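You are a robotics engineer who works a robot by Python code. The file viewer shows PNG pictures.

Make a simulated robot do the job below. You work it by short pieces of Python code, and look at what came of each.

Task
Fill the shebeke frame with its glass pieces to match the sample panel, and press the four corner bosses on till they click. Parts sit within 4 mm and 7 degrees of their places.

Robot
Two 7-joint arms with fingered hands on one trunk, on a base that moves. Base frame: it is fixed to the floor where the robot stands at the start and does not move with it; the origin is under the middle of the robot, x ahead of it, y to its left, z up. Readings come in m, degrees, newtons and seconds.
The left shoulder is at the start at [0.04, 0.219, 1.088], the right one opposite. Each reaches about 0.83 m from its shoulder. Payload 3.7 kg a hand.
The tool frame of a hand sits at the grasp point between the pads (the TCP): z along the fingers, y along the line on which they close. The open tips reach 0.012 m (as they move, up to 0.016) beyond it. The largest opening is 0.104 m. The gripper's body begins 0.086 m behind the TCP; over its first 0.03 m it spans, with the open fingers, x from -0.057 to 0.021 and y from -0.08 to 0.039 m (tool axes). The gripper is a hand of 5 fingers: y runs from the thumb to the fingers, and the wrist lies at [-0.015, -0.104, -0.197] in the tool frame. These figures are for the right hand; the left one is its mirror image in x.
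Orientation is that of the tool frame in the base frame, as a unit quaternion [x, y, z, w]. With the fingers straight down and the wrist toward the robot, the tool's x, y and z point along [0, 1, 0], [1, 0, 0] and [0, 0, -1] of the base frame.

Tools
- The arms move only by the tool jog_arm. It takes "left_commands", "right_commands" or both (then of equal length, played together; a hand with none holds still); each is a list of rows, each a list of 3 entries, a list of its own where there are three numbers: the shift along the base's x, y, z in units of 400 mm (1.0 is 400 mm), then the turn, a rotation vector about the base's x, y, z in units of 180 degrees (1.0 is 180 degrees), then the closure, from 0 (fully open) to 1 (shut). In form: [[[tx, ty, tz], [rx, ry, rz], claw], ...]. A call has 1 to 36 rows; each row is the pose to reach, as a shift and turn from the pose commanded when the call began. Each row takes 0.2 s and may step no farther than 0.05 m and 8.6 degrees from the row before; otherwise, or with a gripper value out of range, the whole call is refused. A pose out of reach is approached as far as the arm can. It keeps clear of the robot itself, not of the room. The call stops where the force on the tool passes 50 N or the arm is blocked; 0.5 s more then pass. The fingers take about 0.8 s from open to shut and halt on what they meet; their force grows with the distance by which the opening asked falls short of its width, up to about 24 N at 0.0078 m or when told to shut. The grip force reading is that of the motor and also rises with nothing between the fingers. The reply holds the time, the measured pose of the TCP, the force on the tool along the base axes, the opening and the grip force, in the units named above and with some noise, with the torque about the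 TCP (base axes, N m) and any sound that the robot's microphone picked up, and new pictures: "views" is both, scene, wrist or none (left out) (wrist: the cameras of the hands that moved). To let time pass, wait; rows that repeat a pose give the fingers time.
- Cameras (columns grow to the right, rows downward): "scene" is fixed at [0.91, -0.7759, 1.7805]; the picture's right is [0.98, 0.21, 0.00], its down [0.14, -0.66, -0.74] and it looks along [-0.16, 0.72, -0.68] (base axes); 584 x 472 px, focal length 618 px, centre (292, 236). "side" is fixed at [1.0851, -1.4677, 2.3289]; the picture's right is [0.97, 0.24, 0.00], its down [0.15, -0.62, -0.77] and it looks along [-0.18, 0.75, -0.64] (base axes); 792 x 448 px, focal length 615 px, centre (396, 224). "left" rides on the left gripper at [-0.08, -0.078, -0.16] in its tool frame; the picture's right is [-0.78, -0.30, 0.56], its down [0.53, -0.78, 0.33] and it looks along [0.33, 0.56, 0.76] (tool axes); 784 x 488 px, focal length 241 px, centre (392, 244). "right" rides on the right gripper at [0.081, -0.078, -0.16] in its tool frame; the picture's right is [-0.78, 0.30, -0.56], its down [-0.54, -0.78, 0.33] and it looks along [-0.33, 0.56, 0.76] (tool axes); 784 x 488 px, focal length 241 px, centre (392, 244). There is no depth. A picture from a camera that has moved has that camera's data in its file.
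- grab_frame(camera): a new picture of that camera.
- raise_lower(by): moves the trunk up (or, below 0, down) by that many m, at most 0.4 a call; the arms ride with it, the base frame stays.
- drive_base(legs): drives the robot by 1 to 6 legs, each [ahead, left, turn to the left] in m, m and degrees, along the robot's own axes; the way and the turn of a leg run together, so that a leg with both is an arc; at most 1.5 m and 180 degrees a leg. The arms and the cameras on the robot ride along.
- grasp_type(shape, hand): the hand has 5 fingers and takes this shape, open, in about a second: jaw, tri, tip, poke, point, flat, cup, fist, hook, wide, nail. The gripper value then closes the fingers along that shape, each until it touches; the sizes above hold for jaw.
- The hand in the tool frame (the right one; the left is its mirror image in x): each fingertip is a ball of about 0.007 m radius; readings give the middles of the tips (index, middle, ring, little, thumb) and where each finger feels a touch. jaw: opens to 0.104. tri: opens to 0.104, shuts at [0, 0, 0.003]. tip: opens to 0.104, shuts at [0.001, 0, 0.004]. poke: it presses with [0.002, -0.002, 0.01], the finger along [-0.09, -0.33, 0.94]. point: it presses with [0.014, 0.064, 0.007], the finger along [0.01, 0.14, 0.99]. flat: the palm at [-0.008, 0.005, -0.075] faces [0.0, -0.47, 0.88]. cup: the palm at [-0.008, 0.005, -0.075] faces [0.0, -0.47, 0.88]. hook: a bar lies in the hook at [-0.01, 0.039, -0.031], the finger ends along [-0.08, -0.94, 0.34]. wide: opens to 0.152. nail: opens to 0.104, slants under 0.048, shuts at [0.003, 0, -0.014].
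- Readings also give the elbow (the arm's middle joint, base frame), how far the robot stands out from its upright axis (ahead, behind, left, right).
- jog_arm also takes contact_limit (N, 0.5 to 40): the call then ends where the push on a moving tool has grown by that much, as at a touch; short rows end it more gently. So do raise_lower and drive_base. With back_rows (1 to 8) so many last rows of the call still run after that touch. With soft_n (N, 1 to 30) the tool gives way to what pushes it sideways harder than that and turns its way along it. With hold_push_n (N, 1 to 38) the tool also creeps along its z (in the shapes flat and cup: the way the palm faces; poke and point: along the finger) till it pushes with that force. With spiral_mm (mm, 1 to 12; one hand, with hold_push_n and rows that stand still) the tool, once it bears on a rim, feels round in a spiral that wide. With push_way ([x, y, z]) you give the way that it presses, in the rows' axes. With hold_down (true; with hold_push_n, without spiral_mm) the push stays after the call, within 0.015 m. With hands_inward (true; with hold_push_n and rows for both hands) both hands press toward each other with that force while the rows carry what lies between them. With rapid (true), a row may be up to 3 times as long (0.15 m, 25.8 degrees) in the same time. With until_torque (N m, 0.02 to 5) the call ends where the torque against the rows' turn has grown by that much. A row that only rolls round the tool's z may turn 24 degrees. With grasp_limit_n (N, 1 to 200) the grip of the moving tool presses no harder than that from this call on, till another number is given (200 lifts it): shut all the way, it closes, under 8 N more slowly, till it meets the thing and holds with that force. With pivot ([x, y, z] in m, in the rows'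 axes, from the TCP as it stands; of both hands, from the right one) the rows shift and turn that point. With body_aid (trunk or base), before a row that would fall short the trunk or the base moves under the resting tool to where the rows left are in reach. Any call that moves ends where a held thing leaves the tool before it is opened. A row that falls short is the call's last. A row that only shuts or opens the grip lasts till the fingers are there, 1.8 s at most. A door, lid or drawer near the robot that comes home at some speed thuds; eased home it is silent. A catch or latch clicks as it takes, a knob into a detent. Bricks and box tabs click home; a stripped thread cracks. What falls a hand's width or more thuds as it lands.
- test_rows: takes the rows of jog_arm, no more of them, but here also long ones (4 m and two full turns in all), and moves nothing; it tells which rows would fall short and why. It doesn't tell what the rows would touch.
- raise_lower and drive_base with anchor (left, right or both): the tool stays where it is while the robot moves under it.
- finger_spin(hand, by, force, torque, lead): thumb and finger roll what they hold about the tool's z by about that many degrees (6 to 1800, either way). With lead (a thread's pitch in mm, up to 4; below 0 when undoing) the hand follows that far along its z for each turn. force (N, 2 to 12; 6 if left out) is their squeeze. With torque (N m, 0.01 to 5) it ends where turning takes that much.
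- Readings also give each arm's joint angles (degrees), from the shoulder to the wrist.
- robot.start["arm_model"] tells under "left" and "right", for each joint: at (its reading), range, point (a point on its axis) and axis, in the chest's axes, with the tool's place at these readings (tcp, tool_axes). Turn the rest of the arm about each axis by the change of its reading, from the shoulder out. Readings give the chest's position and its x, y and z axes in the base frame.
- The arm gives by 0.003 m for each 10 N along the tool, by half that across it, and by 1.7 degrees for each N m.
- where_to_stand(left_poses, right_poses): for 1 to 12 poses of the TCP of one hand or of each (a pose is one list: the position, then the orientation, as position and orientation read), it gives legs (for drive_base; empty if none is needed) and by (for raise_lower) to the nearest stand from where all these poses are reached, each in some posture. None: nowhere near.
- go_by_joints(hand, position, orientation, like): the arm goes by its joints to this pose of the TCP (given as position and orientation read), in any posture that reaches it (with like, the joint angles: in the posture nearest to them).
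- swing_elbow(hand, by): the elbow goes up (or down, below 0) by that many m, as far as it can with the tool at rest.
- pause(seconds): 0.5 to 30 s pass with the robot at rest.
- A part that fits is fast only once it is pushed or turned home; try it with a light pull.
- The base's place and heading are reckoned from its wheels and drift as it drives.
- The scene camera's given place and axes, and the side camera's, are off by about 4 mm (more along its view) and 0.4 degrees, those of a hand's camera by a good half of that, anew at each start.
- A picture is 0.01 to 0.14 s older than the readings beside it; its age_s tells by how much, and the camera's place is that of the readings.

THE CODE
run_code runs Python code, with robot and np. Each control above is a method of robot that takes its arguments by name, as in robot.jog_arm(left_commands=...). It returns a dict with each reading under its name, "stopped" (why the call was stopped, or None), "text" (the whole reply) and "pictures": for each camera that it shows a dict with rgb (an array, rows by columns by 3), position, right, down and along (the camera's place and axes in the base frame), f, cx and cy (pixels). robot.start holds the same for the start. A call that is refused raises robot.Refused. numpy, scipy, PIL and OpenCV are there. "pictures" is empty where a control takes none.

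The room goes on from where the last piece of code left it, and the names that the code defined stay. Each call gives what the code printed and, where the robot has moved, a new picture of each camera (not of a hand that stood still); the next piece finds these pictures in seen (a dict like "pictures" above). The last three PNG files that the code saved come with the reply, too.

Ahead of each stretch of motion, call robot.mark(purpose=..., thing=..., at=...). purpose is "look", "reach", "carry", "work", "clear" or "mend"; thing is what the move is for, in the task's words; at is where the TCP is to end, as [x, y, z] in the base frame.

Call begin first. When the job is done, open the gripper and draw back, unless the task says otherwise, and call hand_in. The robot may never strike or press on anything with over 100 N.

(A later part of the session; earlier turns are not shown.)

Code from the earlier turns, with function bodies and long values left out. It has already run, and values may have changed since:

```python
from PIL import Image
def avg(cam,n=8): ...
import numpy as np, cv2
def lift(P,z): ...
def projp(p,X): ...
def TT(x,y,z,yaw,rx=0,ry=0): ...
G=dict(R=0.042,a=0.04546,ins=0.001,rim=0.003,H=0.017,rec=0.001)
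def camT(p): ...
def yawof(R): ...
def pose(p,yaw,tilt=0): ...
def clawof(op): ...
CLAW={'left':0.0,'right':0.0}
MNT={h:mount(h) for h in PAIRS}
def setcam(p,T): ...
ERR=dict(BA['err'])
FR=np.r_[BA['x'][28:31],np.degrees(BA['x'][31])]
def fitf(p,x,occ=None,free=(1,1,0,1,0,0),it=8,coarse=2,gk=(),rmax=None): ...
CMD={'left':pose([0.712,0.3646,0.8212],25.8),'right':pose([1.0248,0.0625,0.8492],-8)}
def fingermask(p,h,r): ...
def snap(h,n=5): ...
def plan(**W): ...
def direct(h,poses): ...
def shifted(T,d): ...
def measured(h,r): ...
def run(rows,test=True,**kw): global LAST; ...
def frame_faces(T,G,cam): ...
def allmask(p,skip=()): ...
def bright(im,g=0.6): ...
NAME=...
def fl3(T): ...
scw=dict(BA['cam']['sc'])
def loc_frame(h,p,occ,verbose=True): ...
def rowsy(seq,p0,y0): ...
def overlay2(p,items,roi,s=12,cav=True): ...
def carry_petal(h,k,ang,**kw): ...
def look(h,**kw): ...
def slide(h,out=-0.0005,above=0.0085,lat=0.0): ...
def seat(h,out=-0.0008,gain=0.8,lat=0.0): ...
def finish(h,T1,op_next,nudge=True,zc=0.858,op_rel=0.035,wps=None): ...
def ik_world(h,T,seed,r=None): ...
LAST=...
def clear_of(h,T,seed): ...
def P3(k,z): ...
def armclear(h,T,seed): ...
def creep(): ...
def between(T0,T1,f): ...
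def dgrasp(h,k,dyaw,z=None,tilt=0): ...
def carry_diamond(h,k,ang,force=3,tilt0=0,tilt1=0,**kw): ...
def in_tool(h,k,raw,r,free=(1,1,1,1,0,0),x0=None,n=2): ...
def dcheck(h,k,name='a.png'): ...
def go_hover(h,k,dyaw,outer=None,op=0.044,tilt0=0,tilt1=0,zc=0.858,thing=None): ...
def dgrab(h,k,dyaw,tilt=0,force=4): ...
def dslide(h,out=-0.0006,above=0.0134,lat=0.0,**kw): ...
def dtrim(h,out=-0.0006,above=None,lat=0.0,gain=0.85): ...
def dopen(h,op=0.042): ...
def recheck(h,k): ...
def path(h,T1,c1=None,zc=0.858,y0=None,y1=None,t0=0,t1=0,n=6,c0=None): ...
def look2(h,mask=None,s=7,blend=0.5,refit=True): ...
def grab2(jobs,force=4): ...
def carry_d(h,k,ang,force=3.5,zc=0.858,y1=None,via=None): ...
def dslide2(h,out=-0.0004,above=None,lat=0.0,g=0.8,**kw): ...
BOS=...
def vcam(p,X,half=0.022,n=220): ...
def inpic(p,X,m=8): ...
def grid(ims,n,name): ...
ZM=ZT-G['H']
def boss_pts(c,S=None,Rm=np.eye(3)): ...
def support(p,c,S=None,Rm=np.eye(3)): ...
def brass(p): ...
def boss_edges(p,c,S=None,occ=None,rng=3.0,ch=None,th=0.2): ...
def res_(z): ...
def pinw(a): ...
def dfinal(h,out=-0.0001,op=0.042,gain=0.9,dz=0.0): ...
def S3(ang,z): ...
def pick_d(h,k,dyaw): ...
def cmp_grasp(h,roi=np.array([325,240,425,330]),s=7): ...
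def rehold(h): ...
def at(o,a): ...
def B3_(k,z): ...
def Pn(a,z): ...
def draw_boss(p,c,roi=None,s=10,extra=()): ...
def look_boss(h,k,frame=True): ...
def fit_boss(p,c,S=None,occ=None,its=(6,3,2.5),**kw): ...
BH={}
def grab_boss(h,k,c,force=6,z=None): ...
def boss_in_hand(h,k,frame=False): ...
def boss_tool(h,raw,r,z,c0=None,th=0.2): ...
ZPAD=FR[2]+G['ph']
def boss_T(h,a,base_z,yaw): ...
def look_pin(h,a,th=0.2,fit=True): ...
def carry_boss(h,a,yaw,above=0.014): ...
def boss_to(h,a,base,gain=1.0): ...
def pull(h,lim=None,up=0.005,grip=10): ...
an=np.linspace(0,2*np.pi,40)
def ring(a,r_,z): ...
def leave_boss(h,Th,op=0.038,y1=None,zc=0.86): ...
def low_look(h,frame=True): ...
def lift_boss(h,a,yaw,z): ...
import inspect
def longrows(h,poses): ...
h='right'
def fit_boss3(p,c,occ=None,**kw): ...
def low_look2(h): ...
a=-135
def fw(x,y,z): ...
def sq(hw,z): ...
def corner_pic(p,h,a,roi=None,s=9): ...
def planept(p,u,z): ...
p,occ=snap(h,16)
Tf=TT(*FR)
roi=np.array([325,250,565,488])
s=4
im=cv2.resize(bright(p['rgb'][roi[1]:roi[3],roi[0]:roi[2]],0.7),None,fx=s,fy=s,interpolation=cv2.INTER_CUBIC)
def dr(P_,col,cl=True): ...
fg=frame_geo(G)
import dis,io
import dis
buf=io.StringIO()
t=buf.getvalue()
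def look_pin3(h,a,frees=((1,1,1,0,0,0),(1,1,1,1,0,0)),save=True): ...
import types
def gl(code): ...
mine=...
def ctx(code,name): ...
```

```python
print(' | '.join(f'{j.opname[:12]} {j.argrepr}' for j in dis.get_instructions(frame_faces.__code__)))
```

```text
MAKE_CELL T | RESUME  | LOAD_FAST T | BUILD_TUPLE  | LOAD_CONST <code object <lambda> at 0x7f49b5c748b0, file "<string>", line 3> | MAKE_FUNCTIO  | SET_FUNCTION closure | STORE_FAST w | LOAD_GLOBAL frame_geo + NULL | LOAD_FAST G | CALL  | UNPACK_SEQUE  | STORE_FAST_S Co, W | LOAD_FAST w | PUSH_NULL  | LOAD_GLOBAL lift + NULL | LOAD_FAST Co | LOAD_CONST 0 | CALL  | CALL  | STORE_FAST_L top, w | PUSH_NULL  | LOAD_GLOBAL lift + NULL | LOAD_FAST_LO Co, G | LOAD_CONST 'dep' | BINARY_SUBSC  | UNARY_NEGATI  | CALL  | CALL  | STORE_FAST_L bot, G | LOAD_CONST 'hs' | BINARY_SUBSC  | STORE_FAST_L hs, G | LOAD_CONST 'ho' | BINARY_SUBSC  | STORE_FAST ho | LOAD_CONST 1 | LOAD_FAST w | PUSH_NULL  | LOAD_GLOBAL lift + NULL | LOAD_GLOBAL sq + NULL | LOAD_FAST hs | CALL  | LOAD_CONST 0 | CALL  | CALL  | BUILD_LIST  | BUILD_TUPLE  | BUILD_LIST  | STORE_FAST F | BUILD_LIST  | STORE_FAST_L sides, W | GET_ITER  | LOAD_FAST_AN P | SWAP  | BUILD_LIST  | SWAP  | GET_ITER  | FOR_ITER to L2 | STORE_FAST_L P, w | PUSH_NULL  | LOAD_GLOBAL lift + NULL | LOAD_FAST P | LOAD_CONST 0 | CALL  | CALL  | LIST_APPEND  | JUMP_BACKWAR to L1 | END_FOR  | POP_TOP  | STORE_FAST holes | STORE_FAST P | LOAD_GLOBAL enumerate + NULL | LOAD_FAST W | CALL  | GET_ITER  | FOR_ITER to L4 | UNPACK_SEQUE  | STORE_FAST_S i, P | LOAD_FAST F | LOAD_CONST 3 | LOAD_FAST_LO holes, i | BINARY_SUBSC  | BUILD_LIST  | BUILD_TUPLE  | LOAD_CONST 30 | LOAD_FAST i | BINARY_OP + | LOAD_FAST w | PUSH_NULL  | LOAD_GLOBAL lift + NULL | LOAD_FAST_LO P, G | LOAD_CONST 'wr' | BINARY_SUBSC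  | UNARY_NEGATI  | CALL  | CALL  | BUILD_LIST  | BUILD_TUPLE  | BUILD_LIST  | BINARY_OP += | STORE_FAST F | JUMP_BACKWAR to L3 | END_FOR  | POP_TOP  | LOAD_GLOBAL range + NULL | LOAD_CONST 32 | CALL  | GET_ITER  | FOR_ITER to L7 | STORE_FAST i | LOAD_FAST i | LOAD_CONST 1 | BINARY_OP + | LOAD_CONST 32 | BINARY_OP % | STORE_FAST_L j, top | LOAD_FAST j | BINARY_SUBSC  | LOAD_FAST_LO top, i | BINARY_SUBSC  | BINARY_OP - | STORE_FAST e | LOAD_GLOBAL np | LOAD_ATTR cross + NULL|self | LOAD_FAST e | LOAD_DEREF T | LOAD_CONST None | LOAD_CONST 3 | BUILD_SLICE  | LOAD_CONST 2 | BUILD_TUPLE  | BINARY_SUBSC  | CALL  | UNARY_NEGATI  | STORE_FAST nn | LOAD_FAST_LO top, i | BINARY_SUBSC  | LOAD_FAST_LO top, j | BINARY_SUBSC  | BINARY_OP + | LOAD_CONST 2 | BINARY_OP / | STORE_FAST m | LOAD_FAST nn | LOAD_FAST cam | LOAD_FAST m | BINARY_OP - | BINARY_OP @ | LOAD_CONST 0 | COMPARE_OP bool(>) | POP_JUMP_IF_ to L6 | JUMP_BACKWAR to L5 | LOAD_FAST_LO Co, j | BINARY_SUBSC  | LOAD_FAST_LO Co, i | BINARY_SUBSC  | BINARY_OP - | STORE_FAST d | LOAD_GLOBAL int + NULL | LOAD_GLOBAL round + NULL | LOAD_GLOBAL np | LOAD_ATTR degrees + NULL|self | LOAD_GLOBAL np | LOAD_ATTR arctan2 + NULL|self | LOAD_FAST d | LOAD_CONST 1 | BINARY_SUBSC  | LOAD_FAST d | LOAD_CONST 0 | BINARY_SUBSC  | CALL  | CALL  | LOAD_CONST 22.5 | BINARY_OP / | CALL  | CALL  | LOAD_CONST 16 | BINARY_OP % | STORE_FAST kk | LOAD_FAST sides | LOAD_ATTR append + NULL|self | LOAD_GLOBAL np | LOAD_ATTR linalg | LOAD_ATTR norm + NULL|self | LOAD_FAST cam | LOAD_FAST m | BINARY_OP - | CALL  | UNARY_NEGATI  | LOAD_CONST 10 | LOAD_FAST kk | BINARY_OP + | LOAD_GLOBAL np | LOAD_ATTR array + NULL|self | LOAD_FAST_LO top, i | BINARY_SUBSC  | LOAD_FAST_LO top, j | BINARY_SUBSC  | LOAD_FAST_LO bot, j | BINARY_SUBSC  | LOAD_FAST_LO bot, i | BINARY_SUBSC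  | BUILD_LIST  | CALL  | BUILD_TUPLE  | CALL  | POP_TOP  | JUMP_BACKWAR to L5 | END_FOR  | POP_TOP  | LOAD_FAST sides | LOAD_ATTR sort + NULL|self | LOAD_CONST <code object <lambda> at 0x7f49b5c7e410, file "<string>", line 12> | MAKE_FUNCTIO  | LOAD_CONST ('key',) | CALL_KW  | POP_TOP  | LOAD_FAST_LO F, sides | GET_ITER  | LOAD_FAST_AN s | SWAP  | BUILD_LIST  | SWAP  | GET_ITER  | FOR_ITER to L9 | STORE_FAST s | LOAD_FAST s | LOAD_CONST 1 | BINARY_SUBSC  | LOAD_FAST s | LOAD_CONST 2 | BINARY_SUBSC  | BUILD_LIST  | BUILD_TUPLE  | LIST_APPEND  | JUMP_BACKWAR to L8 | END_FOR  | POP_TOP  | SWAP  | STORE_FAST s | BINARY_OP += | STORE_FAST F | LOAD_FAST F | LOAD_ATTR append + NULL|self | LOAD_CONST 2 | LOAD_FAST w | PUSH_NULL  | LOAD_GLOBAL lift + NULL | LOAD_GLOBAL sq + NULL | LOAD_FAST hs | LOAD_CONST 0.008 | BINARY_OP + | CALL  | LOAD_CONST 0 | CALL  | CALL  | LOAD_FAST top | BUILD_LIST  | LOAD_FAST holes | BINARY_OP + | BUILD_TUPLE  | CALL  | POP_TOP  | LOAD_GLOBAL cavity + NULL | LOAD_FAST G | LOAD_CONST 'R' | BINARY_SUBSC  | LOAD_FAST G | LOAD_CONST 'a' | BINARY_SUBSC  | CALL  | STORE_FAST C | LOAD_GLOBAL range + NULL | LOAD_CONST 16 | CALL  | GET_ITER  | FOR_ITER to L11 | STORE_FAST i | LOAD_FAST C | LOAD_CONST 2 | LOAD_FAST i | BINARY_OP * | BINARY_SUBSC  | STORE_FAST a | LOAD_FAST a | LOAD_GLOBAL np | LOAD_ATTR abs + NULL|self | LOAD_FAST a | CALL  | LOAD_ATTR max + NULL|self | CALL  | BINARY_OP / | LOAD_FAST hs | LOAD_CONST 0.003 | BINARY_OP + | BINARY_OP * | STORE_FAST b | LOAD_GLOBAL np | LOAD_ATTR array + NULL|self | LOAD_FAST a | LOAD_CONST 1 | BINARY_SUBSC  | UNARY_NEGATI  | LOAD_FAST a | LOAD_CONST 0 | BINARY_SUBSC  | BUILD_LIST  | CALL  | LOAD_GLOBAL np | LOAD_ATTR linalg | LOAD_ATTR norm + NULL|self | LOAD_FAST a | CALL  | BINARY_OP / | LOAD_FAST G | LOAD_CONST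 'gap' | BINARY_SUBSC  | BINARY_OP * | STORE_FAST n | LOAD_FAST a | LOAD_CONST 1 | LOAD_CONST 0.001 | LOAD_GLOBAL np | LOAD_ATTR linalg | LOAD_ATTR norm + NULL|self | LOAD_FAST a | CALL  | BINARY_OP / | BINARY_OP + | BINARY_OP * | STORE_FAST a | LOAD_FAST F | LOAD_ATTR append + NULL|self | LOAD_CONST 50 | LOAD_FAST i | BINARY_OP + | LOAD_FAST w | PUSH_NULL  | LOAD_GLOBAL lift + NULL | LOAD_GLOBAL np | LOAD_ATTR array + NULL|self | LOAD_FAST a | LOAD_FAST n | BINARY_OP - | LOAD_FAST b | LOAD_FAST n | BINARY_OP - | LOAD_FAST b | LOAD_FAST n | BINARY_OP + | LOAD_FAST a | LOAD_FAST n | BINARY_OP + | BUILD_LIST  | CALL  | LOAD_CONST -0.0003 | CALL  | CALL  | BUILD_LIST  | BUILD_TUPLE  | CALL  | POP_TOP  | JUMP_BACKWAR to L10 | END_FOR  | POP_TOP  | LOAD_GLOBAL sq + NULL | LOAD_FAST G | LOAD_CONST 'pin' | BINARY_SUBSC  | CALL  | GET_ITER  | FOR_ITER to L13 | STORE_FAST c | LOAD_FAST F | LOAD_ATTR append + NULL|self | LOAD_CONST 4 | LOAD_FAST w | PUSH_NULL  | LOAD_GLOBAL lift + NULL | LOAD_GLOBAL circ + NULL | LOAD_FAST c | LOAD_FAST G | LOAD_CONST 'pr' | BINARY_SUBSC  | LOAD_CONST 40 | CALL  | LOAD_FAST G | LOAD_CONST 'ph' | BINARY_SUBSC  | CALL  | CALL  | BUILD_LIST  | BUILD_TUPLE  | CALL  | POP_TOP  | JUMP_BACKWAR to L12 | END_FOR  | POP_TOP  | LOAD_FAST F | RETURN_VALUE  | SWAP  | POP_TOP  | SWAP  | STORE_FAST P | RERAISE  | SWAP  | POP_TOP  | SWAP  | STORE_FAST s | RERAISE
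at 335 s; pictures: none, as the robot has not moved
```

```python
sq3=sq
def sq(hw,z=None):
    if z is not None: return sq3(hw,z)
    return np.array([[1,1],[-1,1],[-1,-1],[1,-1]])*float(hw)
O=look_pin3(h,a)
p=O[0][1]
im=cv2.resize(bright(p['rgb'][roi[1]:roi[3],roi[0]:roi[2]],0.7),None,fx=s,fy=s,interpolation=cv2.INTER_CUBIC)
dr(lift(fg[0],0)@Tf[:3,:3].T+Tf[:3,3],(0,255,0));dr(sq(G['ho'],ZPAD),(255,0,255));dr(sq(G['hi'],ZPAD),(255,0,255))
for P_ in fg[1]: dr(lift(P_,0)@Tf[:3,:3].T+Tf[:3,3],(255,0,0))
Image.fromarray(im).save('b.png')
```

```text
(1, 1, 1, 0, 0, 0) frame off [ 1.01 -1.04  3.11] 0.0 rms 5.5 base - pad [-1.08  1.06 10.19]
   (1, 1, 1, 1, 0, 0) frame off [ 1.36 -1.38  3.6 ] -0.23 rms 5.6 base - pad [-0.81  1.11  9.7 ]
at 335 s; pictures: a.png, b.png
```

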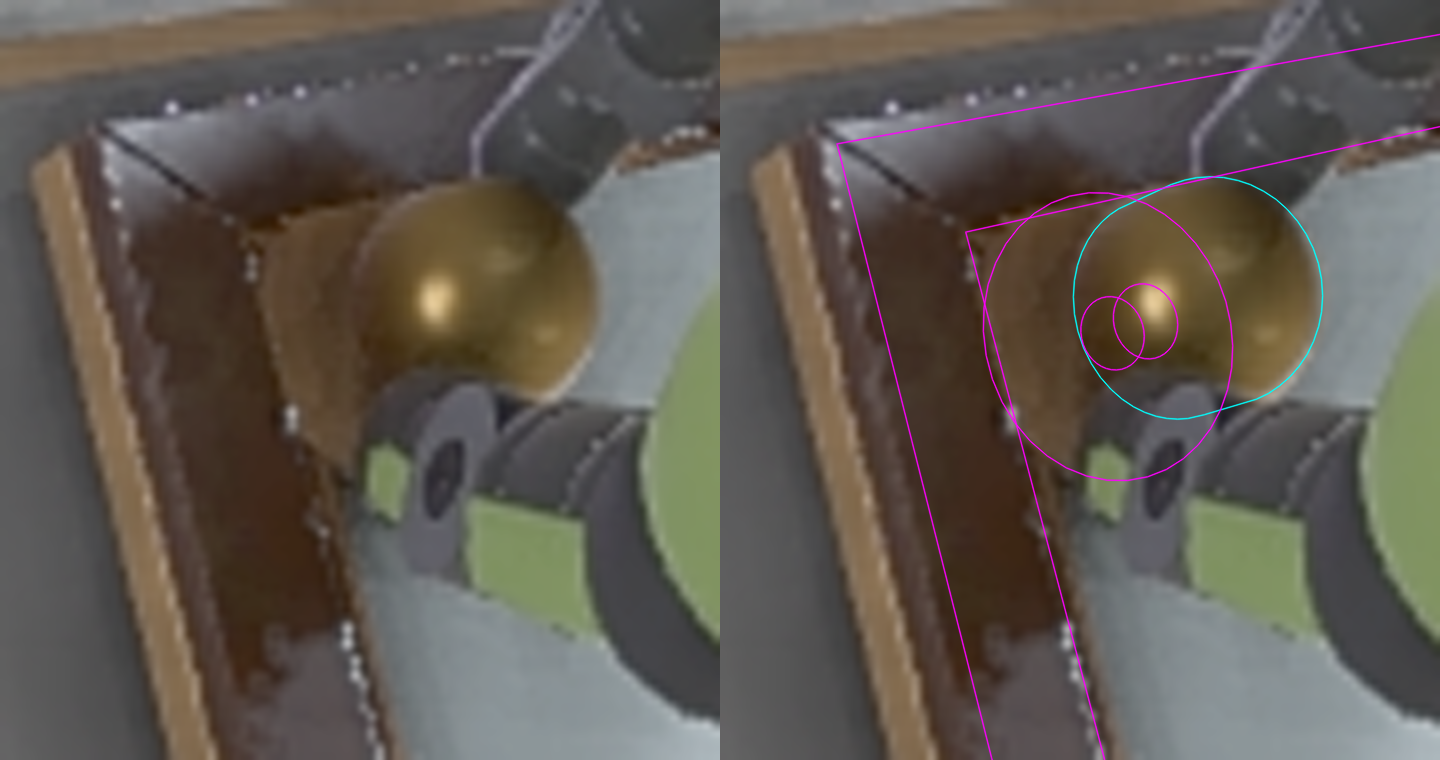

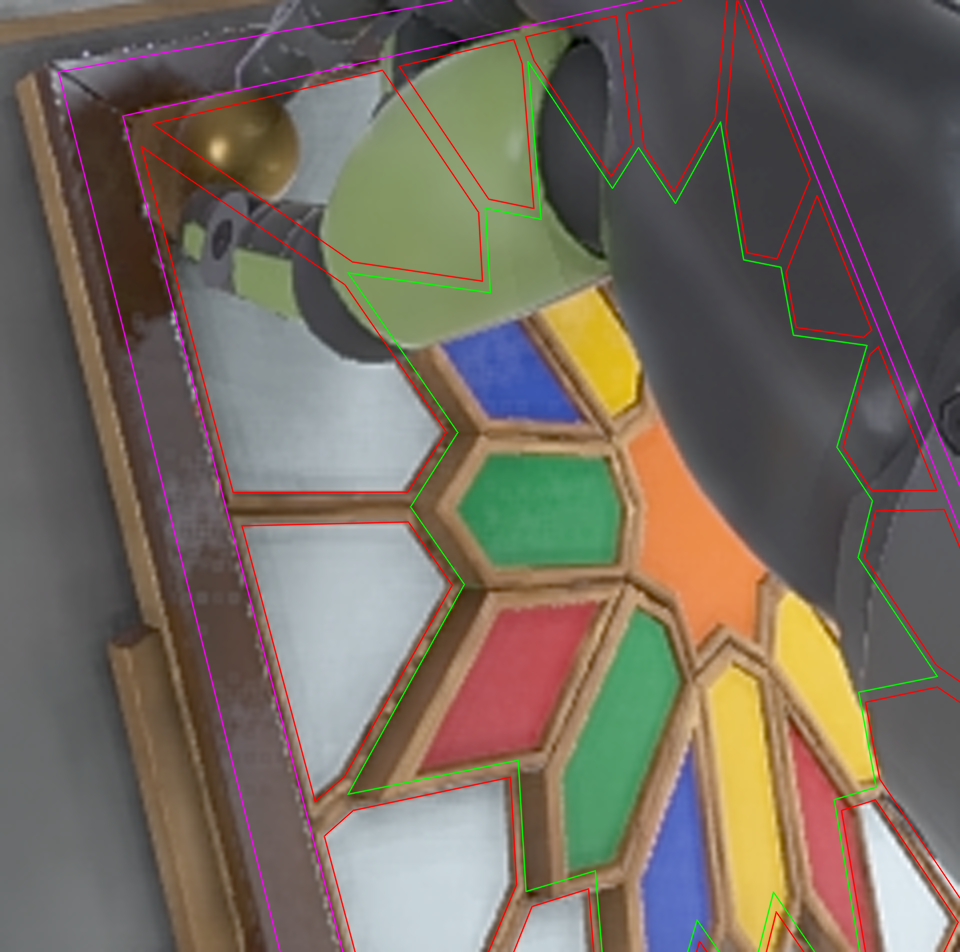

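```python
Tt=O[0][0];CMD[h][:3,3]=Tt[:3,3]
T0=CMD[h].copy();T1=boss_to(h,a,0.0,gain=0.85);dz=T0[2,3]-T1[2,3];print('dz',dz,np.round((T1[:3,3]-T0[:3,3])*1000,2))
robot.mark(purpose='carry',thing=NAME['b'],at=fl3(T1))
zs=[0.0095]+list(np.arange(0.008,-0.0021,-0.0014))
r=run(direct(h,[(shifted(T1,[0,0,z]),1) for z in zs]),contact_limit=3.0)
if r['stopped']:
    Tm=CMD[h].copy();CMD[h]=T1.copy();CMD[h][2,3]=Tm[2,3]
print(r['stopped'],[l for l in r['text'].split('\n') if 'heard' in l],'base over pad',(CMD[h]@np.r_[BH[h],1])[2]-ZPAD,'left F',r['left_ft_force'])
O=look_pin3(h,a)
```

```text
dz 0.010192655280912954 [  0.86  -0.88 -10.19]
t 337.5 stopped stopped in row 9 (right hand): the force on the tool changed by as much as was asked; the commanded pose now lies on the row's line, as far along as the tool got chest z 1.1799
  right cmd [ 0.5885 -0.0577  0.8302] yaw 159.8 read-cmd [-0.3 -0.1  0.7] cam-cmd [ 0.3  0.1 -0.7] [0.   0.02 0.03]
     F [-0.3, 0.4, 0.7] open 0.017 grip 4.2 idx [0.0007 0.0128 0.004 ] thumb [ 0.0003 -0.015   0.0023] q [81.1, 48.0, -112.6, 123.4, 106.7, -55.1, -77.9] elb [0.7277, -0.3526, 1.1306]
  > right_touch: [[0.0021, 0.0081, 0.0061], -, -, -, [-0.0001, -0.0097, 0.006]]
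  > heard: snap
  > stopped in row 9 (right hand): the force on the tool changed by as much as was asked; the commanded pose now lies on the row's line, as far along as the tool got
stopped in row 9 (right hand): the force on the tool changed by as much as was asked; the commanded pose now lies on the row's line, as far along as the tool got ['heard: snap'] base over pad 0.009559263967707343 left F [0.4, 0.0, 0.4]
   (1, 1, 1, 0, 0, 0) frame off [ 0.97  0.95 -0.  ] 0.0 rms 8.2 base - pad [-1.14 -0.73  9.56]
   (1, 1, 1, 1, 0, 0) frame off [ 1.21 -5.47  4.35] -0.25 rms 8.7 base - pad [-0.71  5.37  5.2 ]
at 337 s; pictures: scene, right, side, a.png
```

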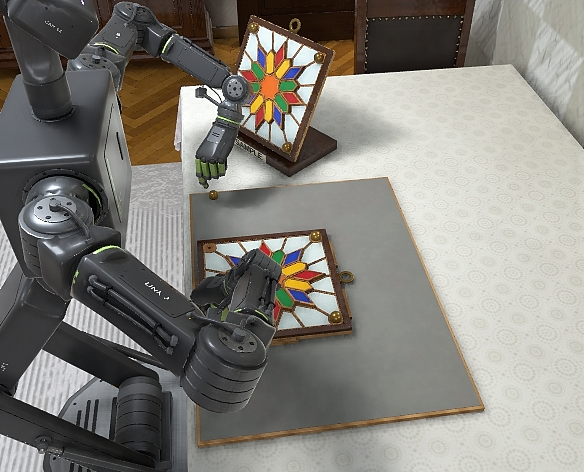

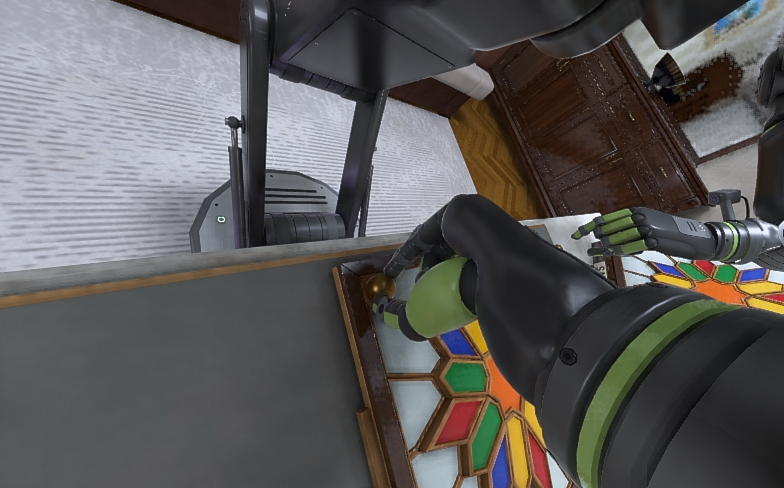

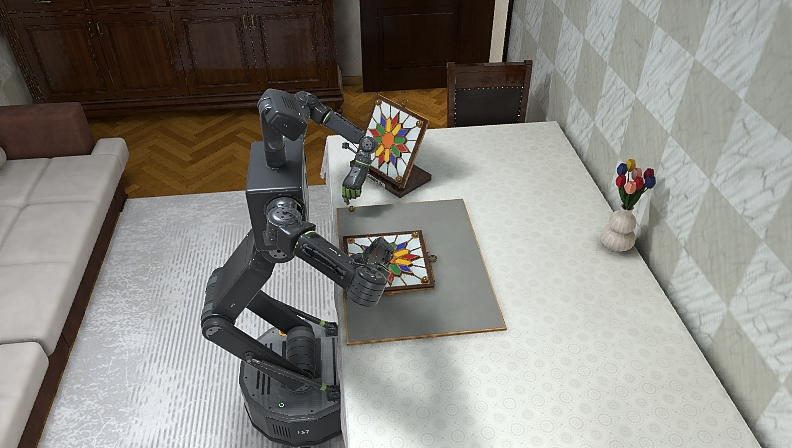

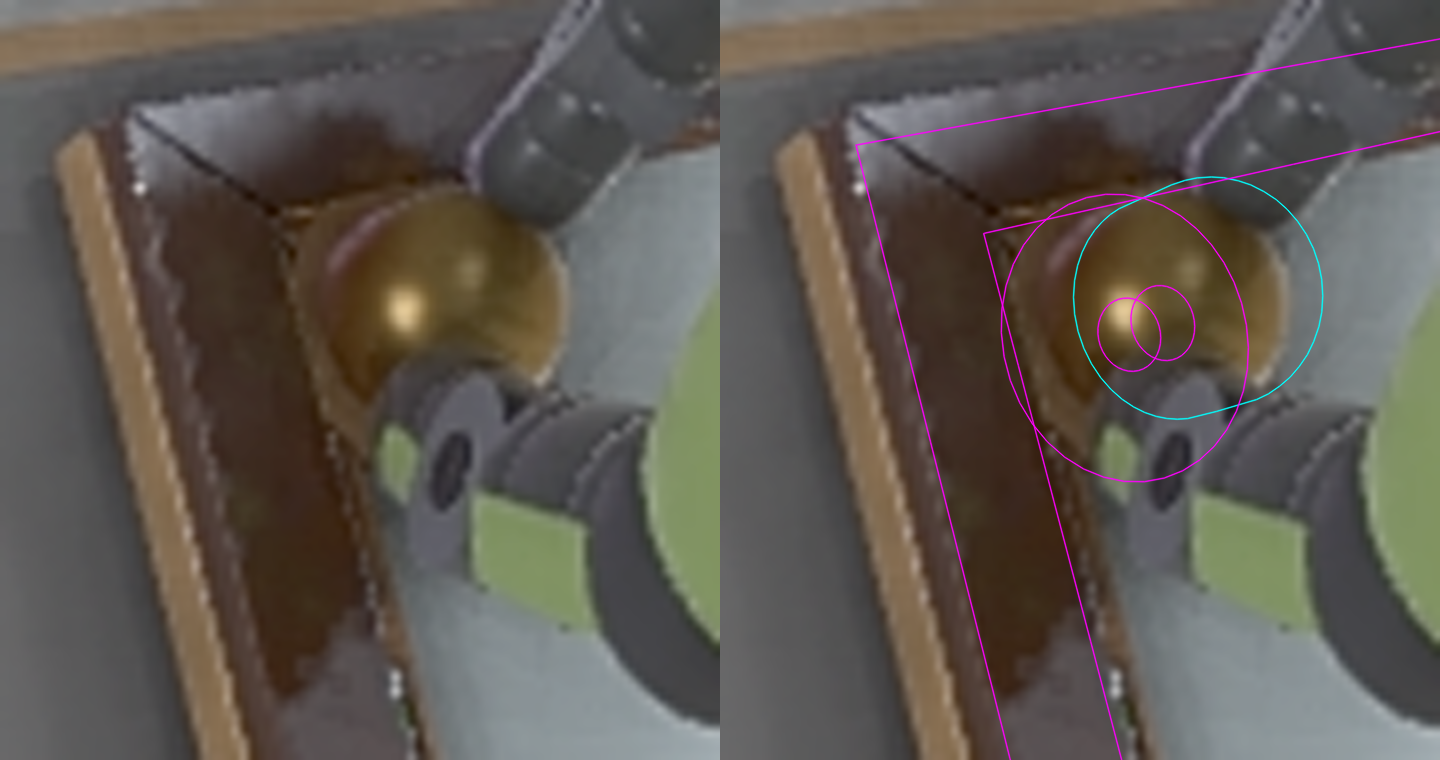

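```python
def fit_multi(h,inits=((0,0,0),(0,0,3),(0,0,6),(0,0,-3)),fr=(1,1,1,0,0,0)):
    raw=avg(h,16)[0];Tt=measured(h,LAST);p=setcam(raw,Tt@MNT[h]@ERR[h]);occ=fingermask(p,h,LAST);res=[]
    for i0 in inits:
        x=np.array([*FR,0,0]);x[:3]+=np.array(i0)/1e3;q=p
        for rep in range(4):
            x,rms,pic,A=fitf(p,x,occ|allmask(q),free=(1,1,0,0,0,0) if rep==0 else fr,it=8,coarse=5 if rep==0 else (2 if rep==1 else 0))
            W=TT(*FR)@np.linalg.inv(TT(*x));q=setcam(p,W@camT(p))
        print('  ',i0,'frame off',np.round((x[:3]-FR[:3])*1000,2),'rms %.1f'%rms,'tool',np.round((W@Tt)[:3,3],4));res.append((rms,W@Tt,q))
    return min(res,key=lambda z:z[0])[1:]+(occ,)
Tt,q,occ=fit_multi(h)
c0=np.r_[pinw(a)[:2],ZPAD]
o=fit_boss(q,c0,occ=occ,its=(3,2.5),th=0.2)
if o: print('boss - pad',np.round((o[0]-c0)*1000,2),o[1:3])
Image.fromarray(draw_boss(q,c0,extra=[ring(a,G['pr'],ZPAD),sq(G['hi'],ZPAD)])).save('a.png')
```

```text
(0, 0, 0) frame off [1.87 3.73 3.8 ] rms 6.2 tool [ 0.5866 -0.0615  0.8264]
   (0, 0, 3) frame off [1.85 3.38 3.98] rms 6.4 tool [ 0.5866 -0.0611  0.8262]
   (0, 0, 6) frame off [1.67 1.05 5.58] rms 5.8 tool [ 0.5868 -0.0588  0.8246]
   (0, 0, -3) frame off [ 2.65  2.28 -3.05] rms 7.2 tool [ 0.5858 -0.06    0.8332]
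boss - pad [ 1.25 -1.3   0.  ] (0.5784473947715035, 19)
at 337 s; pictures: a.png
```

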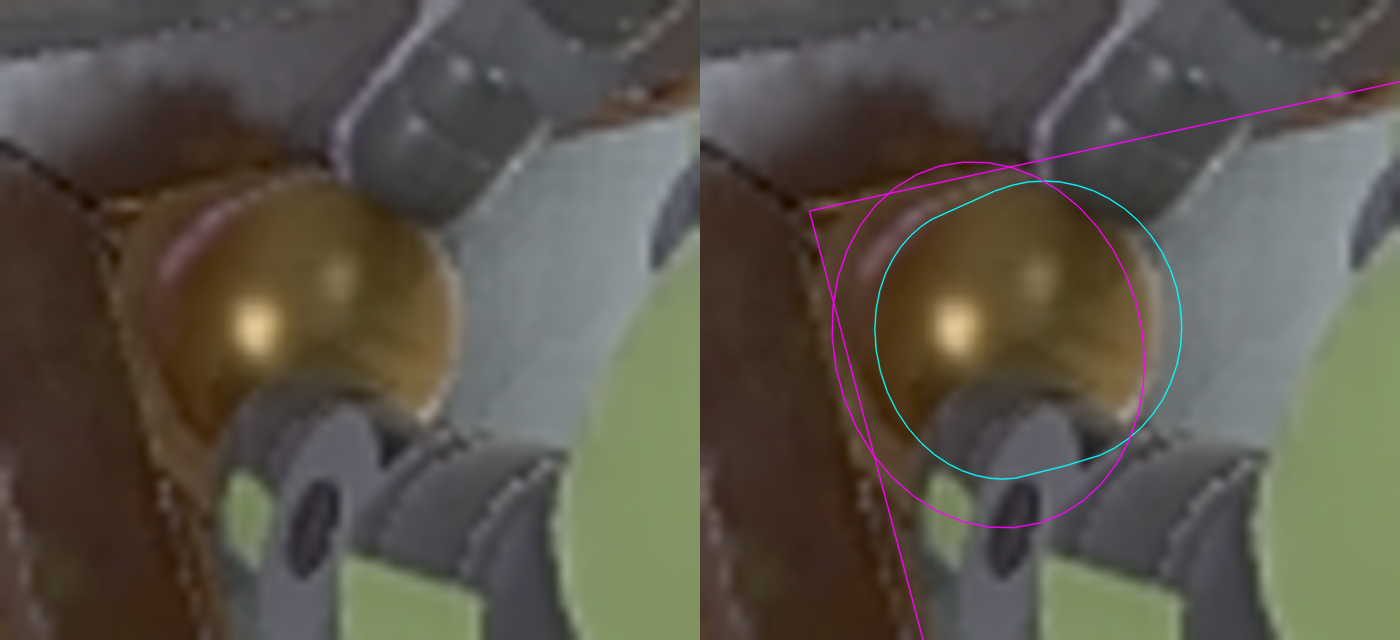

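```python
CMD[h]=measured(h,LAST)
Th=pose([0.74,-0.27,0.93],120)
c_=clawof(0.03)
old=CLAW[h];CLAW[h]=c_
T0=CMD[h]
w=[(shifted(T0,[0,0,0.035]),c_),(pose([0.61,-0.10,0.89],152),clawof(0.04)),(pose([0.67,-0.19,0.915],136),clawof(0.055)),(Th,clawof(0.07))]
rows=plan(right=w);CLAW[h]=old
R_=rows['right_commands'];R_[0][2]=c_;R_.insert(0,[[0,0,0.003/0.4],[0,0,0],c_])
robot.mark(purpose='clear',thing=NAME['b'],at=fl3(Th))
r=run(rows)
print([l for l in r['text'].split('\n') if 'heard' in l or 'left_' in l])
ps=setcam(avg('scene',12)[0],camT(scw))
ims=[]
for a_ in (135,45,-45,-135):
    u=projp(ps,pinw(a_))[0].astype(int)
    ims.append(draw_boss(ps,np.r_[pinw(a_)[:2],ZPAD],roi=np.array([u[0]-18,u[1]-22,u[0]+18,u[1]+14]),s=10))
Image.fromarray(np.vstack([np.hstack(ims[:2]),np.hstack(ims[2:])])).save('c.png')
```

```text
t 340.1 stopped None chest z 1.1787
  right cmd [ 0.74 -0.27  0.93] yaw 120.0 read-cmd [ 0.  -2.4 -3.6] cam-cmd [ 0.3 -2.1 -3.8] [-0.27  0.17  0.13]
     F [0.3, -0.4, 0.8] open 0.0709 grip 0.0 idx [-0.0006  0.0416  0.0043] thumb [-0.0003 -0.0427  0.0025] q [89.2, 90.8, -99.5, 107.4, 124.3, -78.2, -90.3] elb [0.5627, -0.5094, 1.1687]
['left_position: [0.4485, 0.3692, 0.8521]', 'left_orientation: [0.985, -0.175, 0.005, 0.004]', 'left_ft_force: [-0.8, 0.0, 0.0]', 'left_ft_torque: [-0.04, 0.05, 0.04]', 'left_opening: 0.0403', 'left_gripper_force: 0.0', 'left_shape: tip', 'left_fingertips: [[-0.0005, 0.0281, 0.0035], [0.0092, -0.0036, -0.0482], [0.0253, -0.0076, -0.0562], [0.0361, -0.0082, -0.0626], [0.0005, -0.0272, 0.0024]]', 'left_joint angles: [70.5, 83.7, -95.0, 114.0, 115.7, -77.2, -109.4]', 'left_elbow: [0.2277, 0.5037, 1.1531]']
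at 340 s; pictures: scene, right, side, c.png
```

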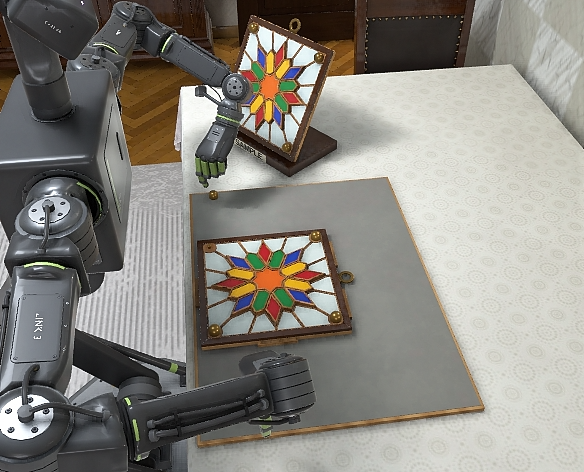

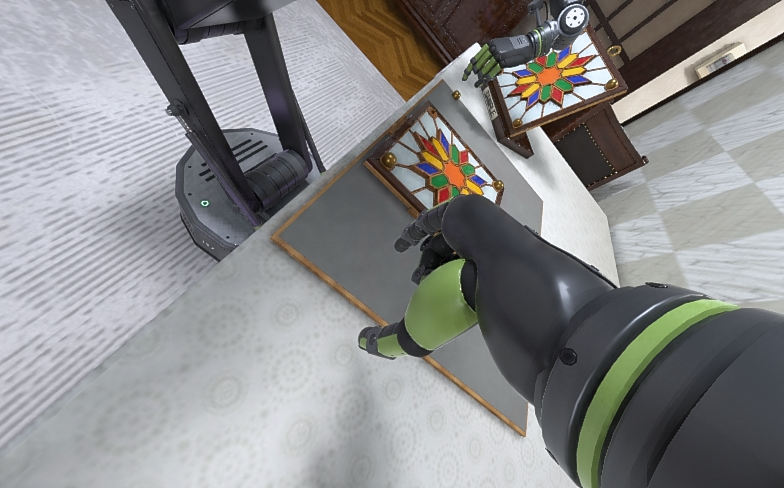

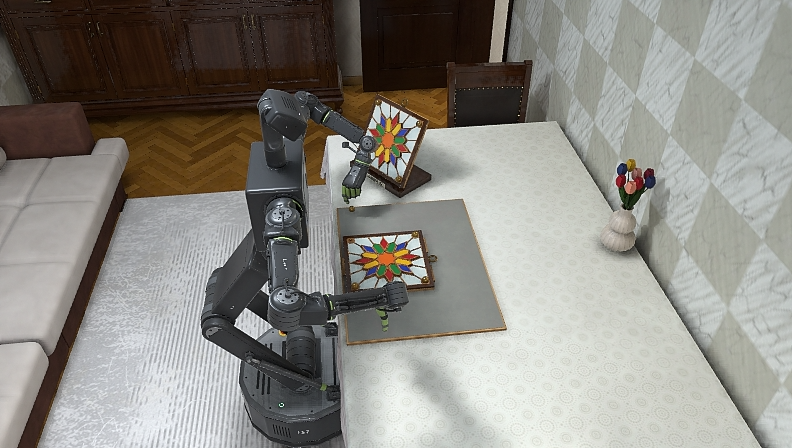

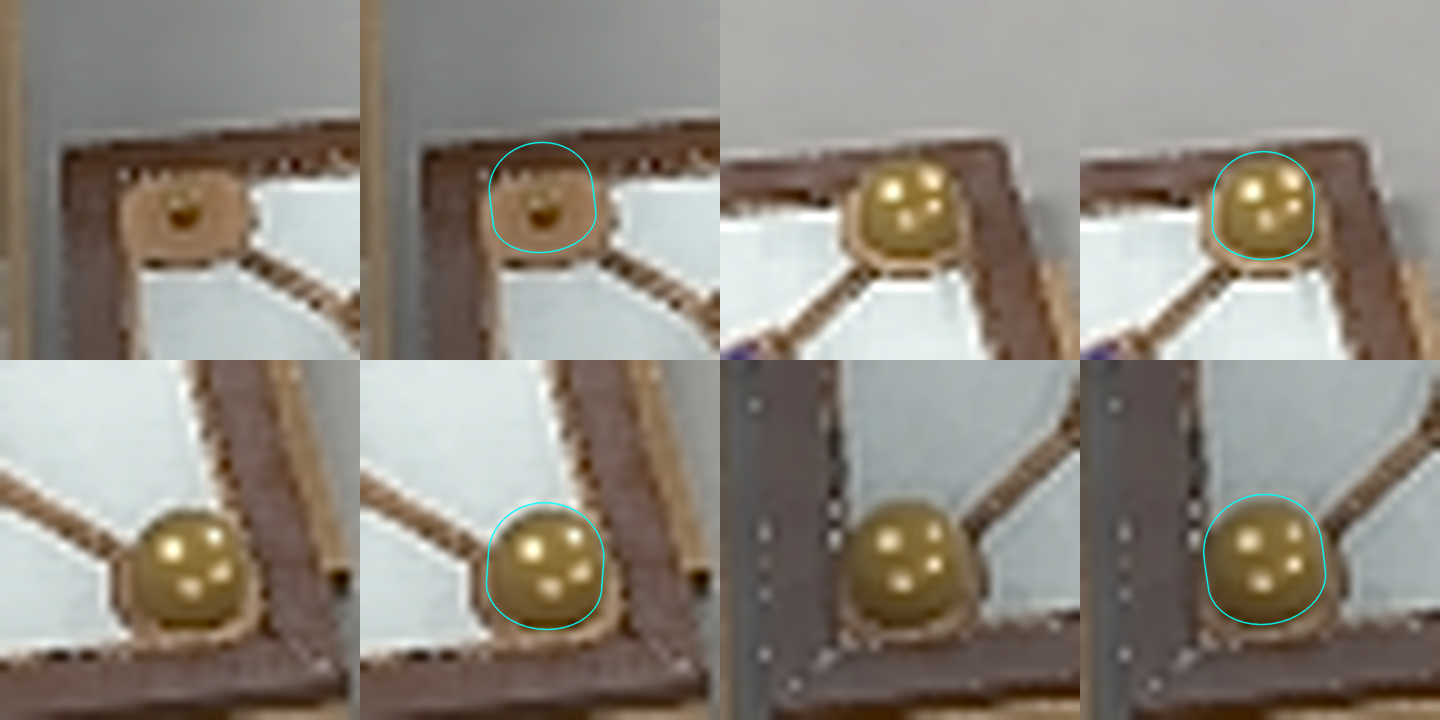

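```python
h='left';a=135
CMD[h]=measured(h,LAST);print(np.round(CMD[h][:3,3],4),yawof(CMD[h][:3,:3]))
print(robot.test_rows(left_commands=[[[0,0,0],[0,0,0],CLAW[h]]])['text'])
print('tips now',np.round(np.array(LAST['left_fingertips'])@CMD[h][:3,:3].T+CMD[h][:3,3],4)[[0,4]])
p,c=look_boss(h,'bL',frame=False)
pl,occl=snap(h,12);print(fit_boss3(pl,c,occl))
os_=fit_boss(ps,BOS['bL'],its=(2.5,2));print('scene',os_[:3] if os_ else None)
T1=pose([c[0],c[1],0.802],-110)
roi=np.array([370,230,490,350]);s=7
im=cv2.resize(bright(p['rgb'][roi[1]:roi[3],roi[0]:roi[2]],0.8),None,fx=s,fy=s,interpolation=cv2.INTER_CUBIC)
for y_ in (0.026,-0.026):
    q_=(T1@np.array([0,y_,0,1]))[:3];dr(np.c_[q_[0]+0.009*np.cos(an),q_[1]+0.009*np.sin(an),0*an+ZM],(0,255,0))
Image.fromarray(im).save('b.png')
```

```text
[0.449  0.3693 0.8511] -110.14743895555296
every row is in reach
left fingertips at the last pose, as now bent (base frame): [[0.439, 0.344, 0.841], [0.458, 0.371, 0.893], [0.474, 0.368, 0.901], [0.485, 0.366, 0.908], [0.459, 0.396, 0.842]]
tips now [[0.4389 0.343  0.8477]
 [0.4589 0.3946 0.8485]]
  boss [0.448  0.3672 0.7886] moved [ 0.58 -1.06  0.  ] rms 0.33 n 46
(array([0.44758901, 0.36806398, 0.7904922 ]), 0.29493232557441645, 46)
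scene (array([0.44786487, 0.36588432, 0.78862328]), 0.26815240092675074, 48)
at 340 s; pictures: scene, side, a.png, b.png
```

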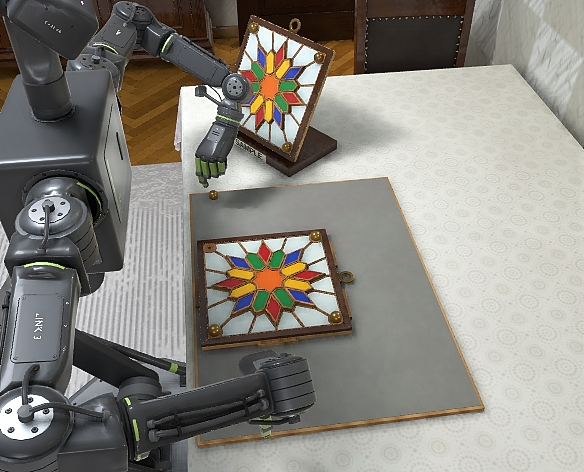

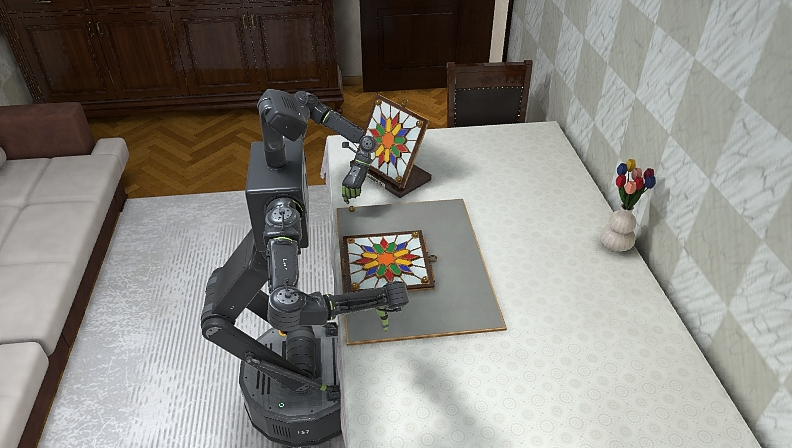

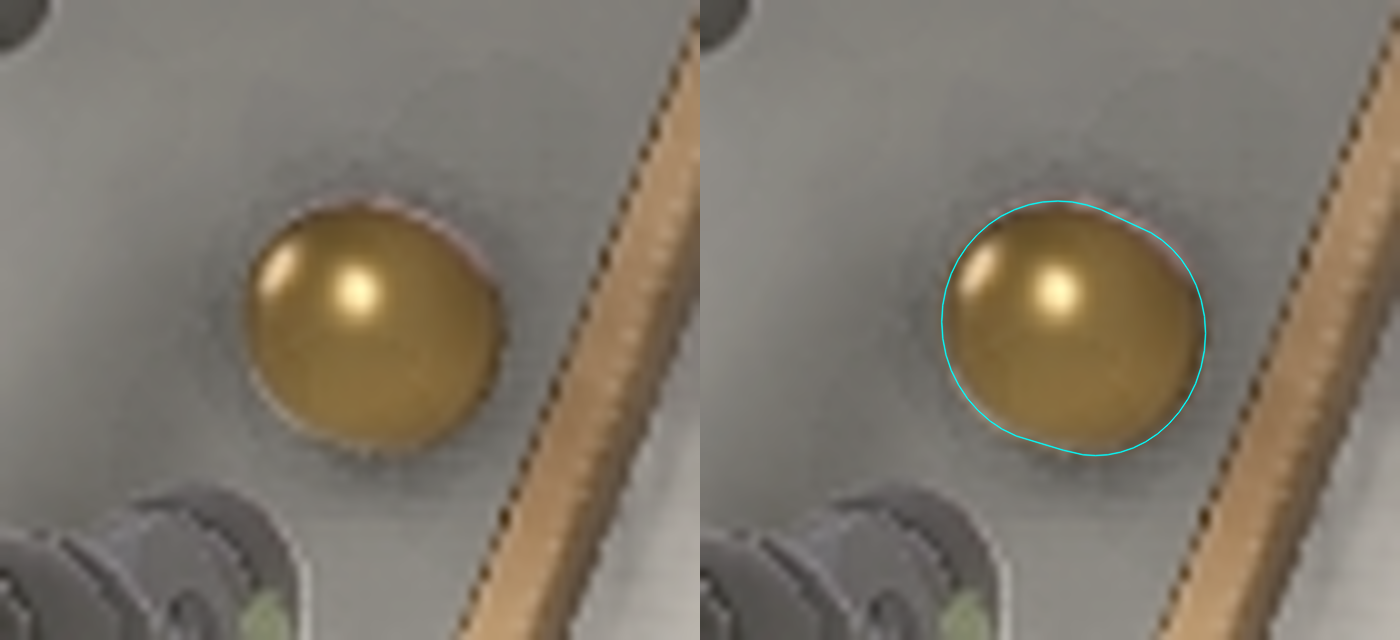

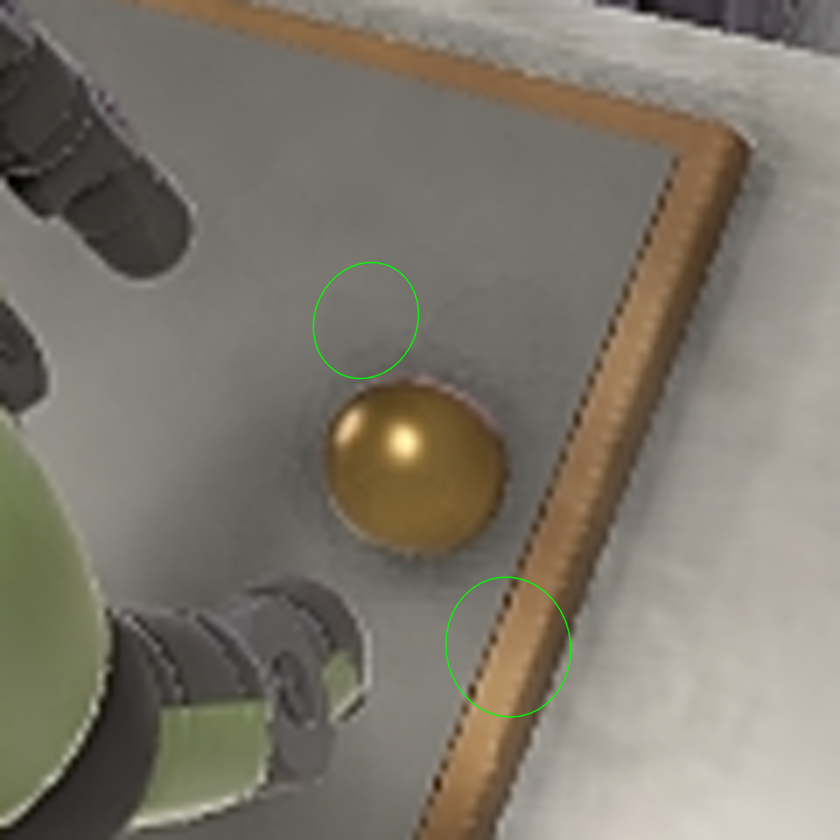

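```python
seed=LAST['left_joint angles'];pw=pinw(135)
for T in [CMD[h],pose([c[0],c[1],0.802],-110),pose([c[0],c[1],0.86],-110)]+[pose([c[0]*(1-f)+pw[0]*f,c[1]*(1-f)+pw[1]*f,0.86],-110-60*f) for f in (0.25,0.5,0.75,1)]+[pose([pw[0],pw[1],0.818],y_) for y_ in (-170,-150,-130,-110)]:
    print(np.round(T[:3,3],3),round(yawof(T[:3,:3])),armclear(h,T,seed))
for y_ in (-180,-170,-150,-130):
    P=[pose([c[0],c[1],0.802],-110),pose([c[0],c[1],0.86],-110),pose([pw[0],pw[1],0.86],y_),pose([pw[0],pw[1],0.818],y_)]
    print(y_,robot.test_rows(left_commands=longrows(h,P))['text'][:200])
```

```text
(h, T, seed)
[0.449 0.369 0.851] -110 (True, array([  71.,   84.,  -95.,  114.,  116.,  -78., -109.]), array([0.226, 0.502, 1.154]), array([0.497, 0.464, 1.048]), np.float64(0.202), array([0.497, 0.464, 1.048]))
[0.448 0.367 0.802] -110 (True, array([  66.,   80.,  -98.,  110.,  113.,  -72., -112.]), array([0.244, 0.504, 1.14 ]), array([0.498, 0.46 , 0.999]), np.float64(0.182), array([0.498, 0.46 , 0.999]))
[0.448 0.367 0.86 ] -110 (True, array([  72.,   85.,  -94.,  116.,  116.,  -79., -107.]), array([0.224, 0.502, 1.156]), array([0.498, 0.46 , 1.057]), np.float64(0.209), array([0.498, 0.46 , 1.057]))
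[0.462 0.318 0.86 ] -125 (True, array([  73.,   75.,  -94.,  120.,  112.,  -82., -105.]), array([0.276, 0.507, 1.141]), array([0.534, 0.395, 1.057]), np.float64(0.241), array([0.534, 0.395, 1.057]))
[0.475 0.269 0.86 ] -140 (True, array([  73.,   63.,  -94.,  123.,  109.,  -85., -104.]), array([0.34 , 0.501, 1.123]), array([0.565, 0.324, 1.057]), np.float64(0.258), array([0.484, 0.38 , 1.02 ]))
[0.489 0.219 0.86 ] -155 (True, array([  73.,   49.,  -95.,  123.,  108.,  -89., -103.]), array([0.41 , 0.477, 1.107]), array([0.59 , 0.25 , 1.057]), np.float64(0.26), array([0.41 , 0.477, 1.107]))
[0.503 0.17  0.86 ] -170 (True, array([  74.,   35.,  -96.,  120.,  107.,  -93., -104.]), array([0.478, 0.434, 1.094]), array([0.608, 0.174, 1.057]), np.float64(0.255), array([0.478, 0.434, 1.094]))
[0.503 0.17  0.818] -170 (True, array([  70.,   34.,  -99.,  116.,  102.,  -90., -107.]), array([0.476, 0.429, 1.076]), array([0.608, 0.174, 1.015]), np.float64(0.251), array([0.476, 0.429, 1.076]))
[0.503 0.17  0.818] -150 (True, array([ 69.,  40., -98., 118., 103., -80., -96.]), array([0.447, 0.451, 1.08 ]), array([0.6  , 0.209, 1.015]), np.float64(0.25), array([0.447, 0.451, 1.08 ]))
[0.503 0.17  0.818] -130 (True, array([ 69.,  47., -98., 121., 103., -70., -84.]), array([0.413, 0.47 , 1.086]), array([0.581, 0.24 , 1.015]), np.float64(0.254), array([0.413, 0.47 , 1.086]))
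[0.503 0.17  0.818] -110 (True, array([ 68.,  54., -99., 126.,  98., -58., -69.]), array([0.378, 0.486, 1.094]), array([0.552, 0.263, 1.015]), np.float64(0.263), array([0.378, 0.486, 1.094]))
-180 every row is in reach
left fingertips at the last pose, as now bent (base frame): [[0.475, 0.171, 0.808], [0.507, 0.162, 0.86], [0.51, 0.146, 0.868], [0.511, 0.135, 0.874], [0.531, 0.171, 0.809]]
-170 every row is in reach
left fingertips at the last pose, as now bent (base frame): [[0.475, 0.166, 0.808], [0.508, 0.162, 0.86], [0.514, 0.147, 0.868], [0.517, 0.137, 0.874], [0.53, 0.175, 0.809]]
-150 every row is in reach
left fingertips at the last pose, as now bent (base frame): [[0.478, 0.157, 0.808], [0.511, 0.165, 0.86], [0.521, 0.152, 0.868], [0.527, 0.143, 0.874], [0.527, 0.185, 0.809]]
-130 every row is in reach
left fingertips at the last pose, as now bent (base frame): [[0.485, 0.149, 0.808], [0.512, 0.168, 0.86], [0.526, 0.16, 0.868], [0.535, 0.154, 0.874], [0.521, 0.192, 0.809]]
at 340 s; pictures: scene, side
```

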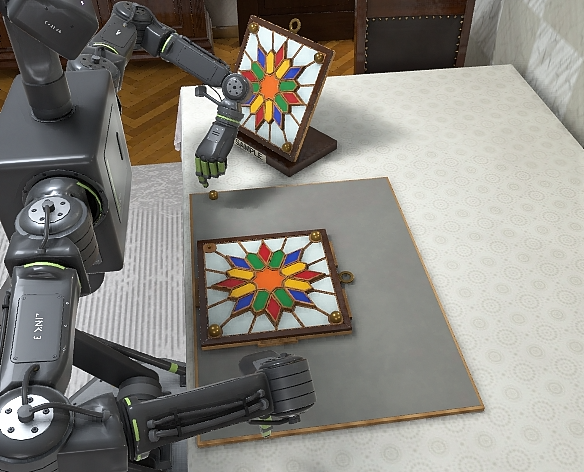

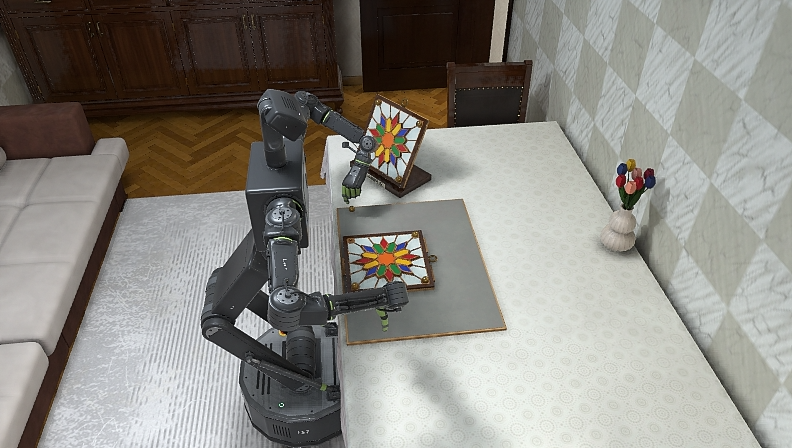

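```python
BOS['bL']=c.copy()
CMD[h]=shifted(measured(h,LAST),[0.0,0.0012,-0.0065])
T1=pose([c[0],c[1],0.8028],-110);T1=shifted(T1,T1[:3,1]*[0.0005,0.0005,0])
robot.mark(purpose='reach',thing=NAME['b'],at=fl3(T1))
dz=CMD[h][2,3]-T1[2,3];cl=clawof(0.036)
r=run(direct(h,[(shifted(T1,[0,0,dz*f]),cl) for f in (0.75,0.42,0.16,0.05,0)]),contact_limit=3)
if r['stopped']:
    Tm=CMD[h].copy();CMD[h]=T1.copy();CMD[h][2,3]=Tm[2,3]
print(robot.test_rows(left_commands=[[[0,0,0],[0,0,0],CLAW[h]]])['text'])
Tk=CMD[h].copy();CMD[h]=measured(h,LAST);b=low_look2(h);CMD[h]=Tk
```

```text
t 343.0 stopped None chest z 1.1787
  left cmd [0.4478 0.3667 0.8028] yaw -110.0 read-cmd [-0.7  0.9  0.8] cam-cmd [-0.6  1.5 -0.9] [-0.12  0.16 -0.19]
     F [-0.5, -0.1, 0.1] open 0.0389 grip 0.1 idx [-0.0001  0.025   0.0041] thumb [-0.0005 -0.0263  0.0032] q [65.0, 79.7, -97.5, 109.8, 112.9, -71.0, -112.0] elb [0.2433, 0.5046, 1.1372]
every row is in reach
left fingertips at the last pose, as now bent (base frame): [[0.439, 0.343, 0.799], [0.458, 0.367, 0.85], [0.474, 0.364, 0.858], [0.485, 0.361, 0.865], [0.457, 0.39, 0.8]]
  tool [0.4472 0.3679 0.8027] boss [0.4477 0.3679 0.7886] in tool [ 0.49 -0.24 14.12] rms 0.49 n 39 | free z [-0.32 -1.12 12.24]
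at 343 s; pictures: scene, left, side, a.png
```

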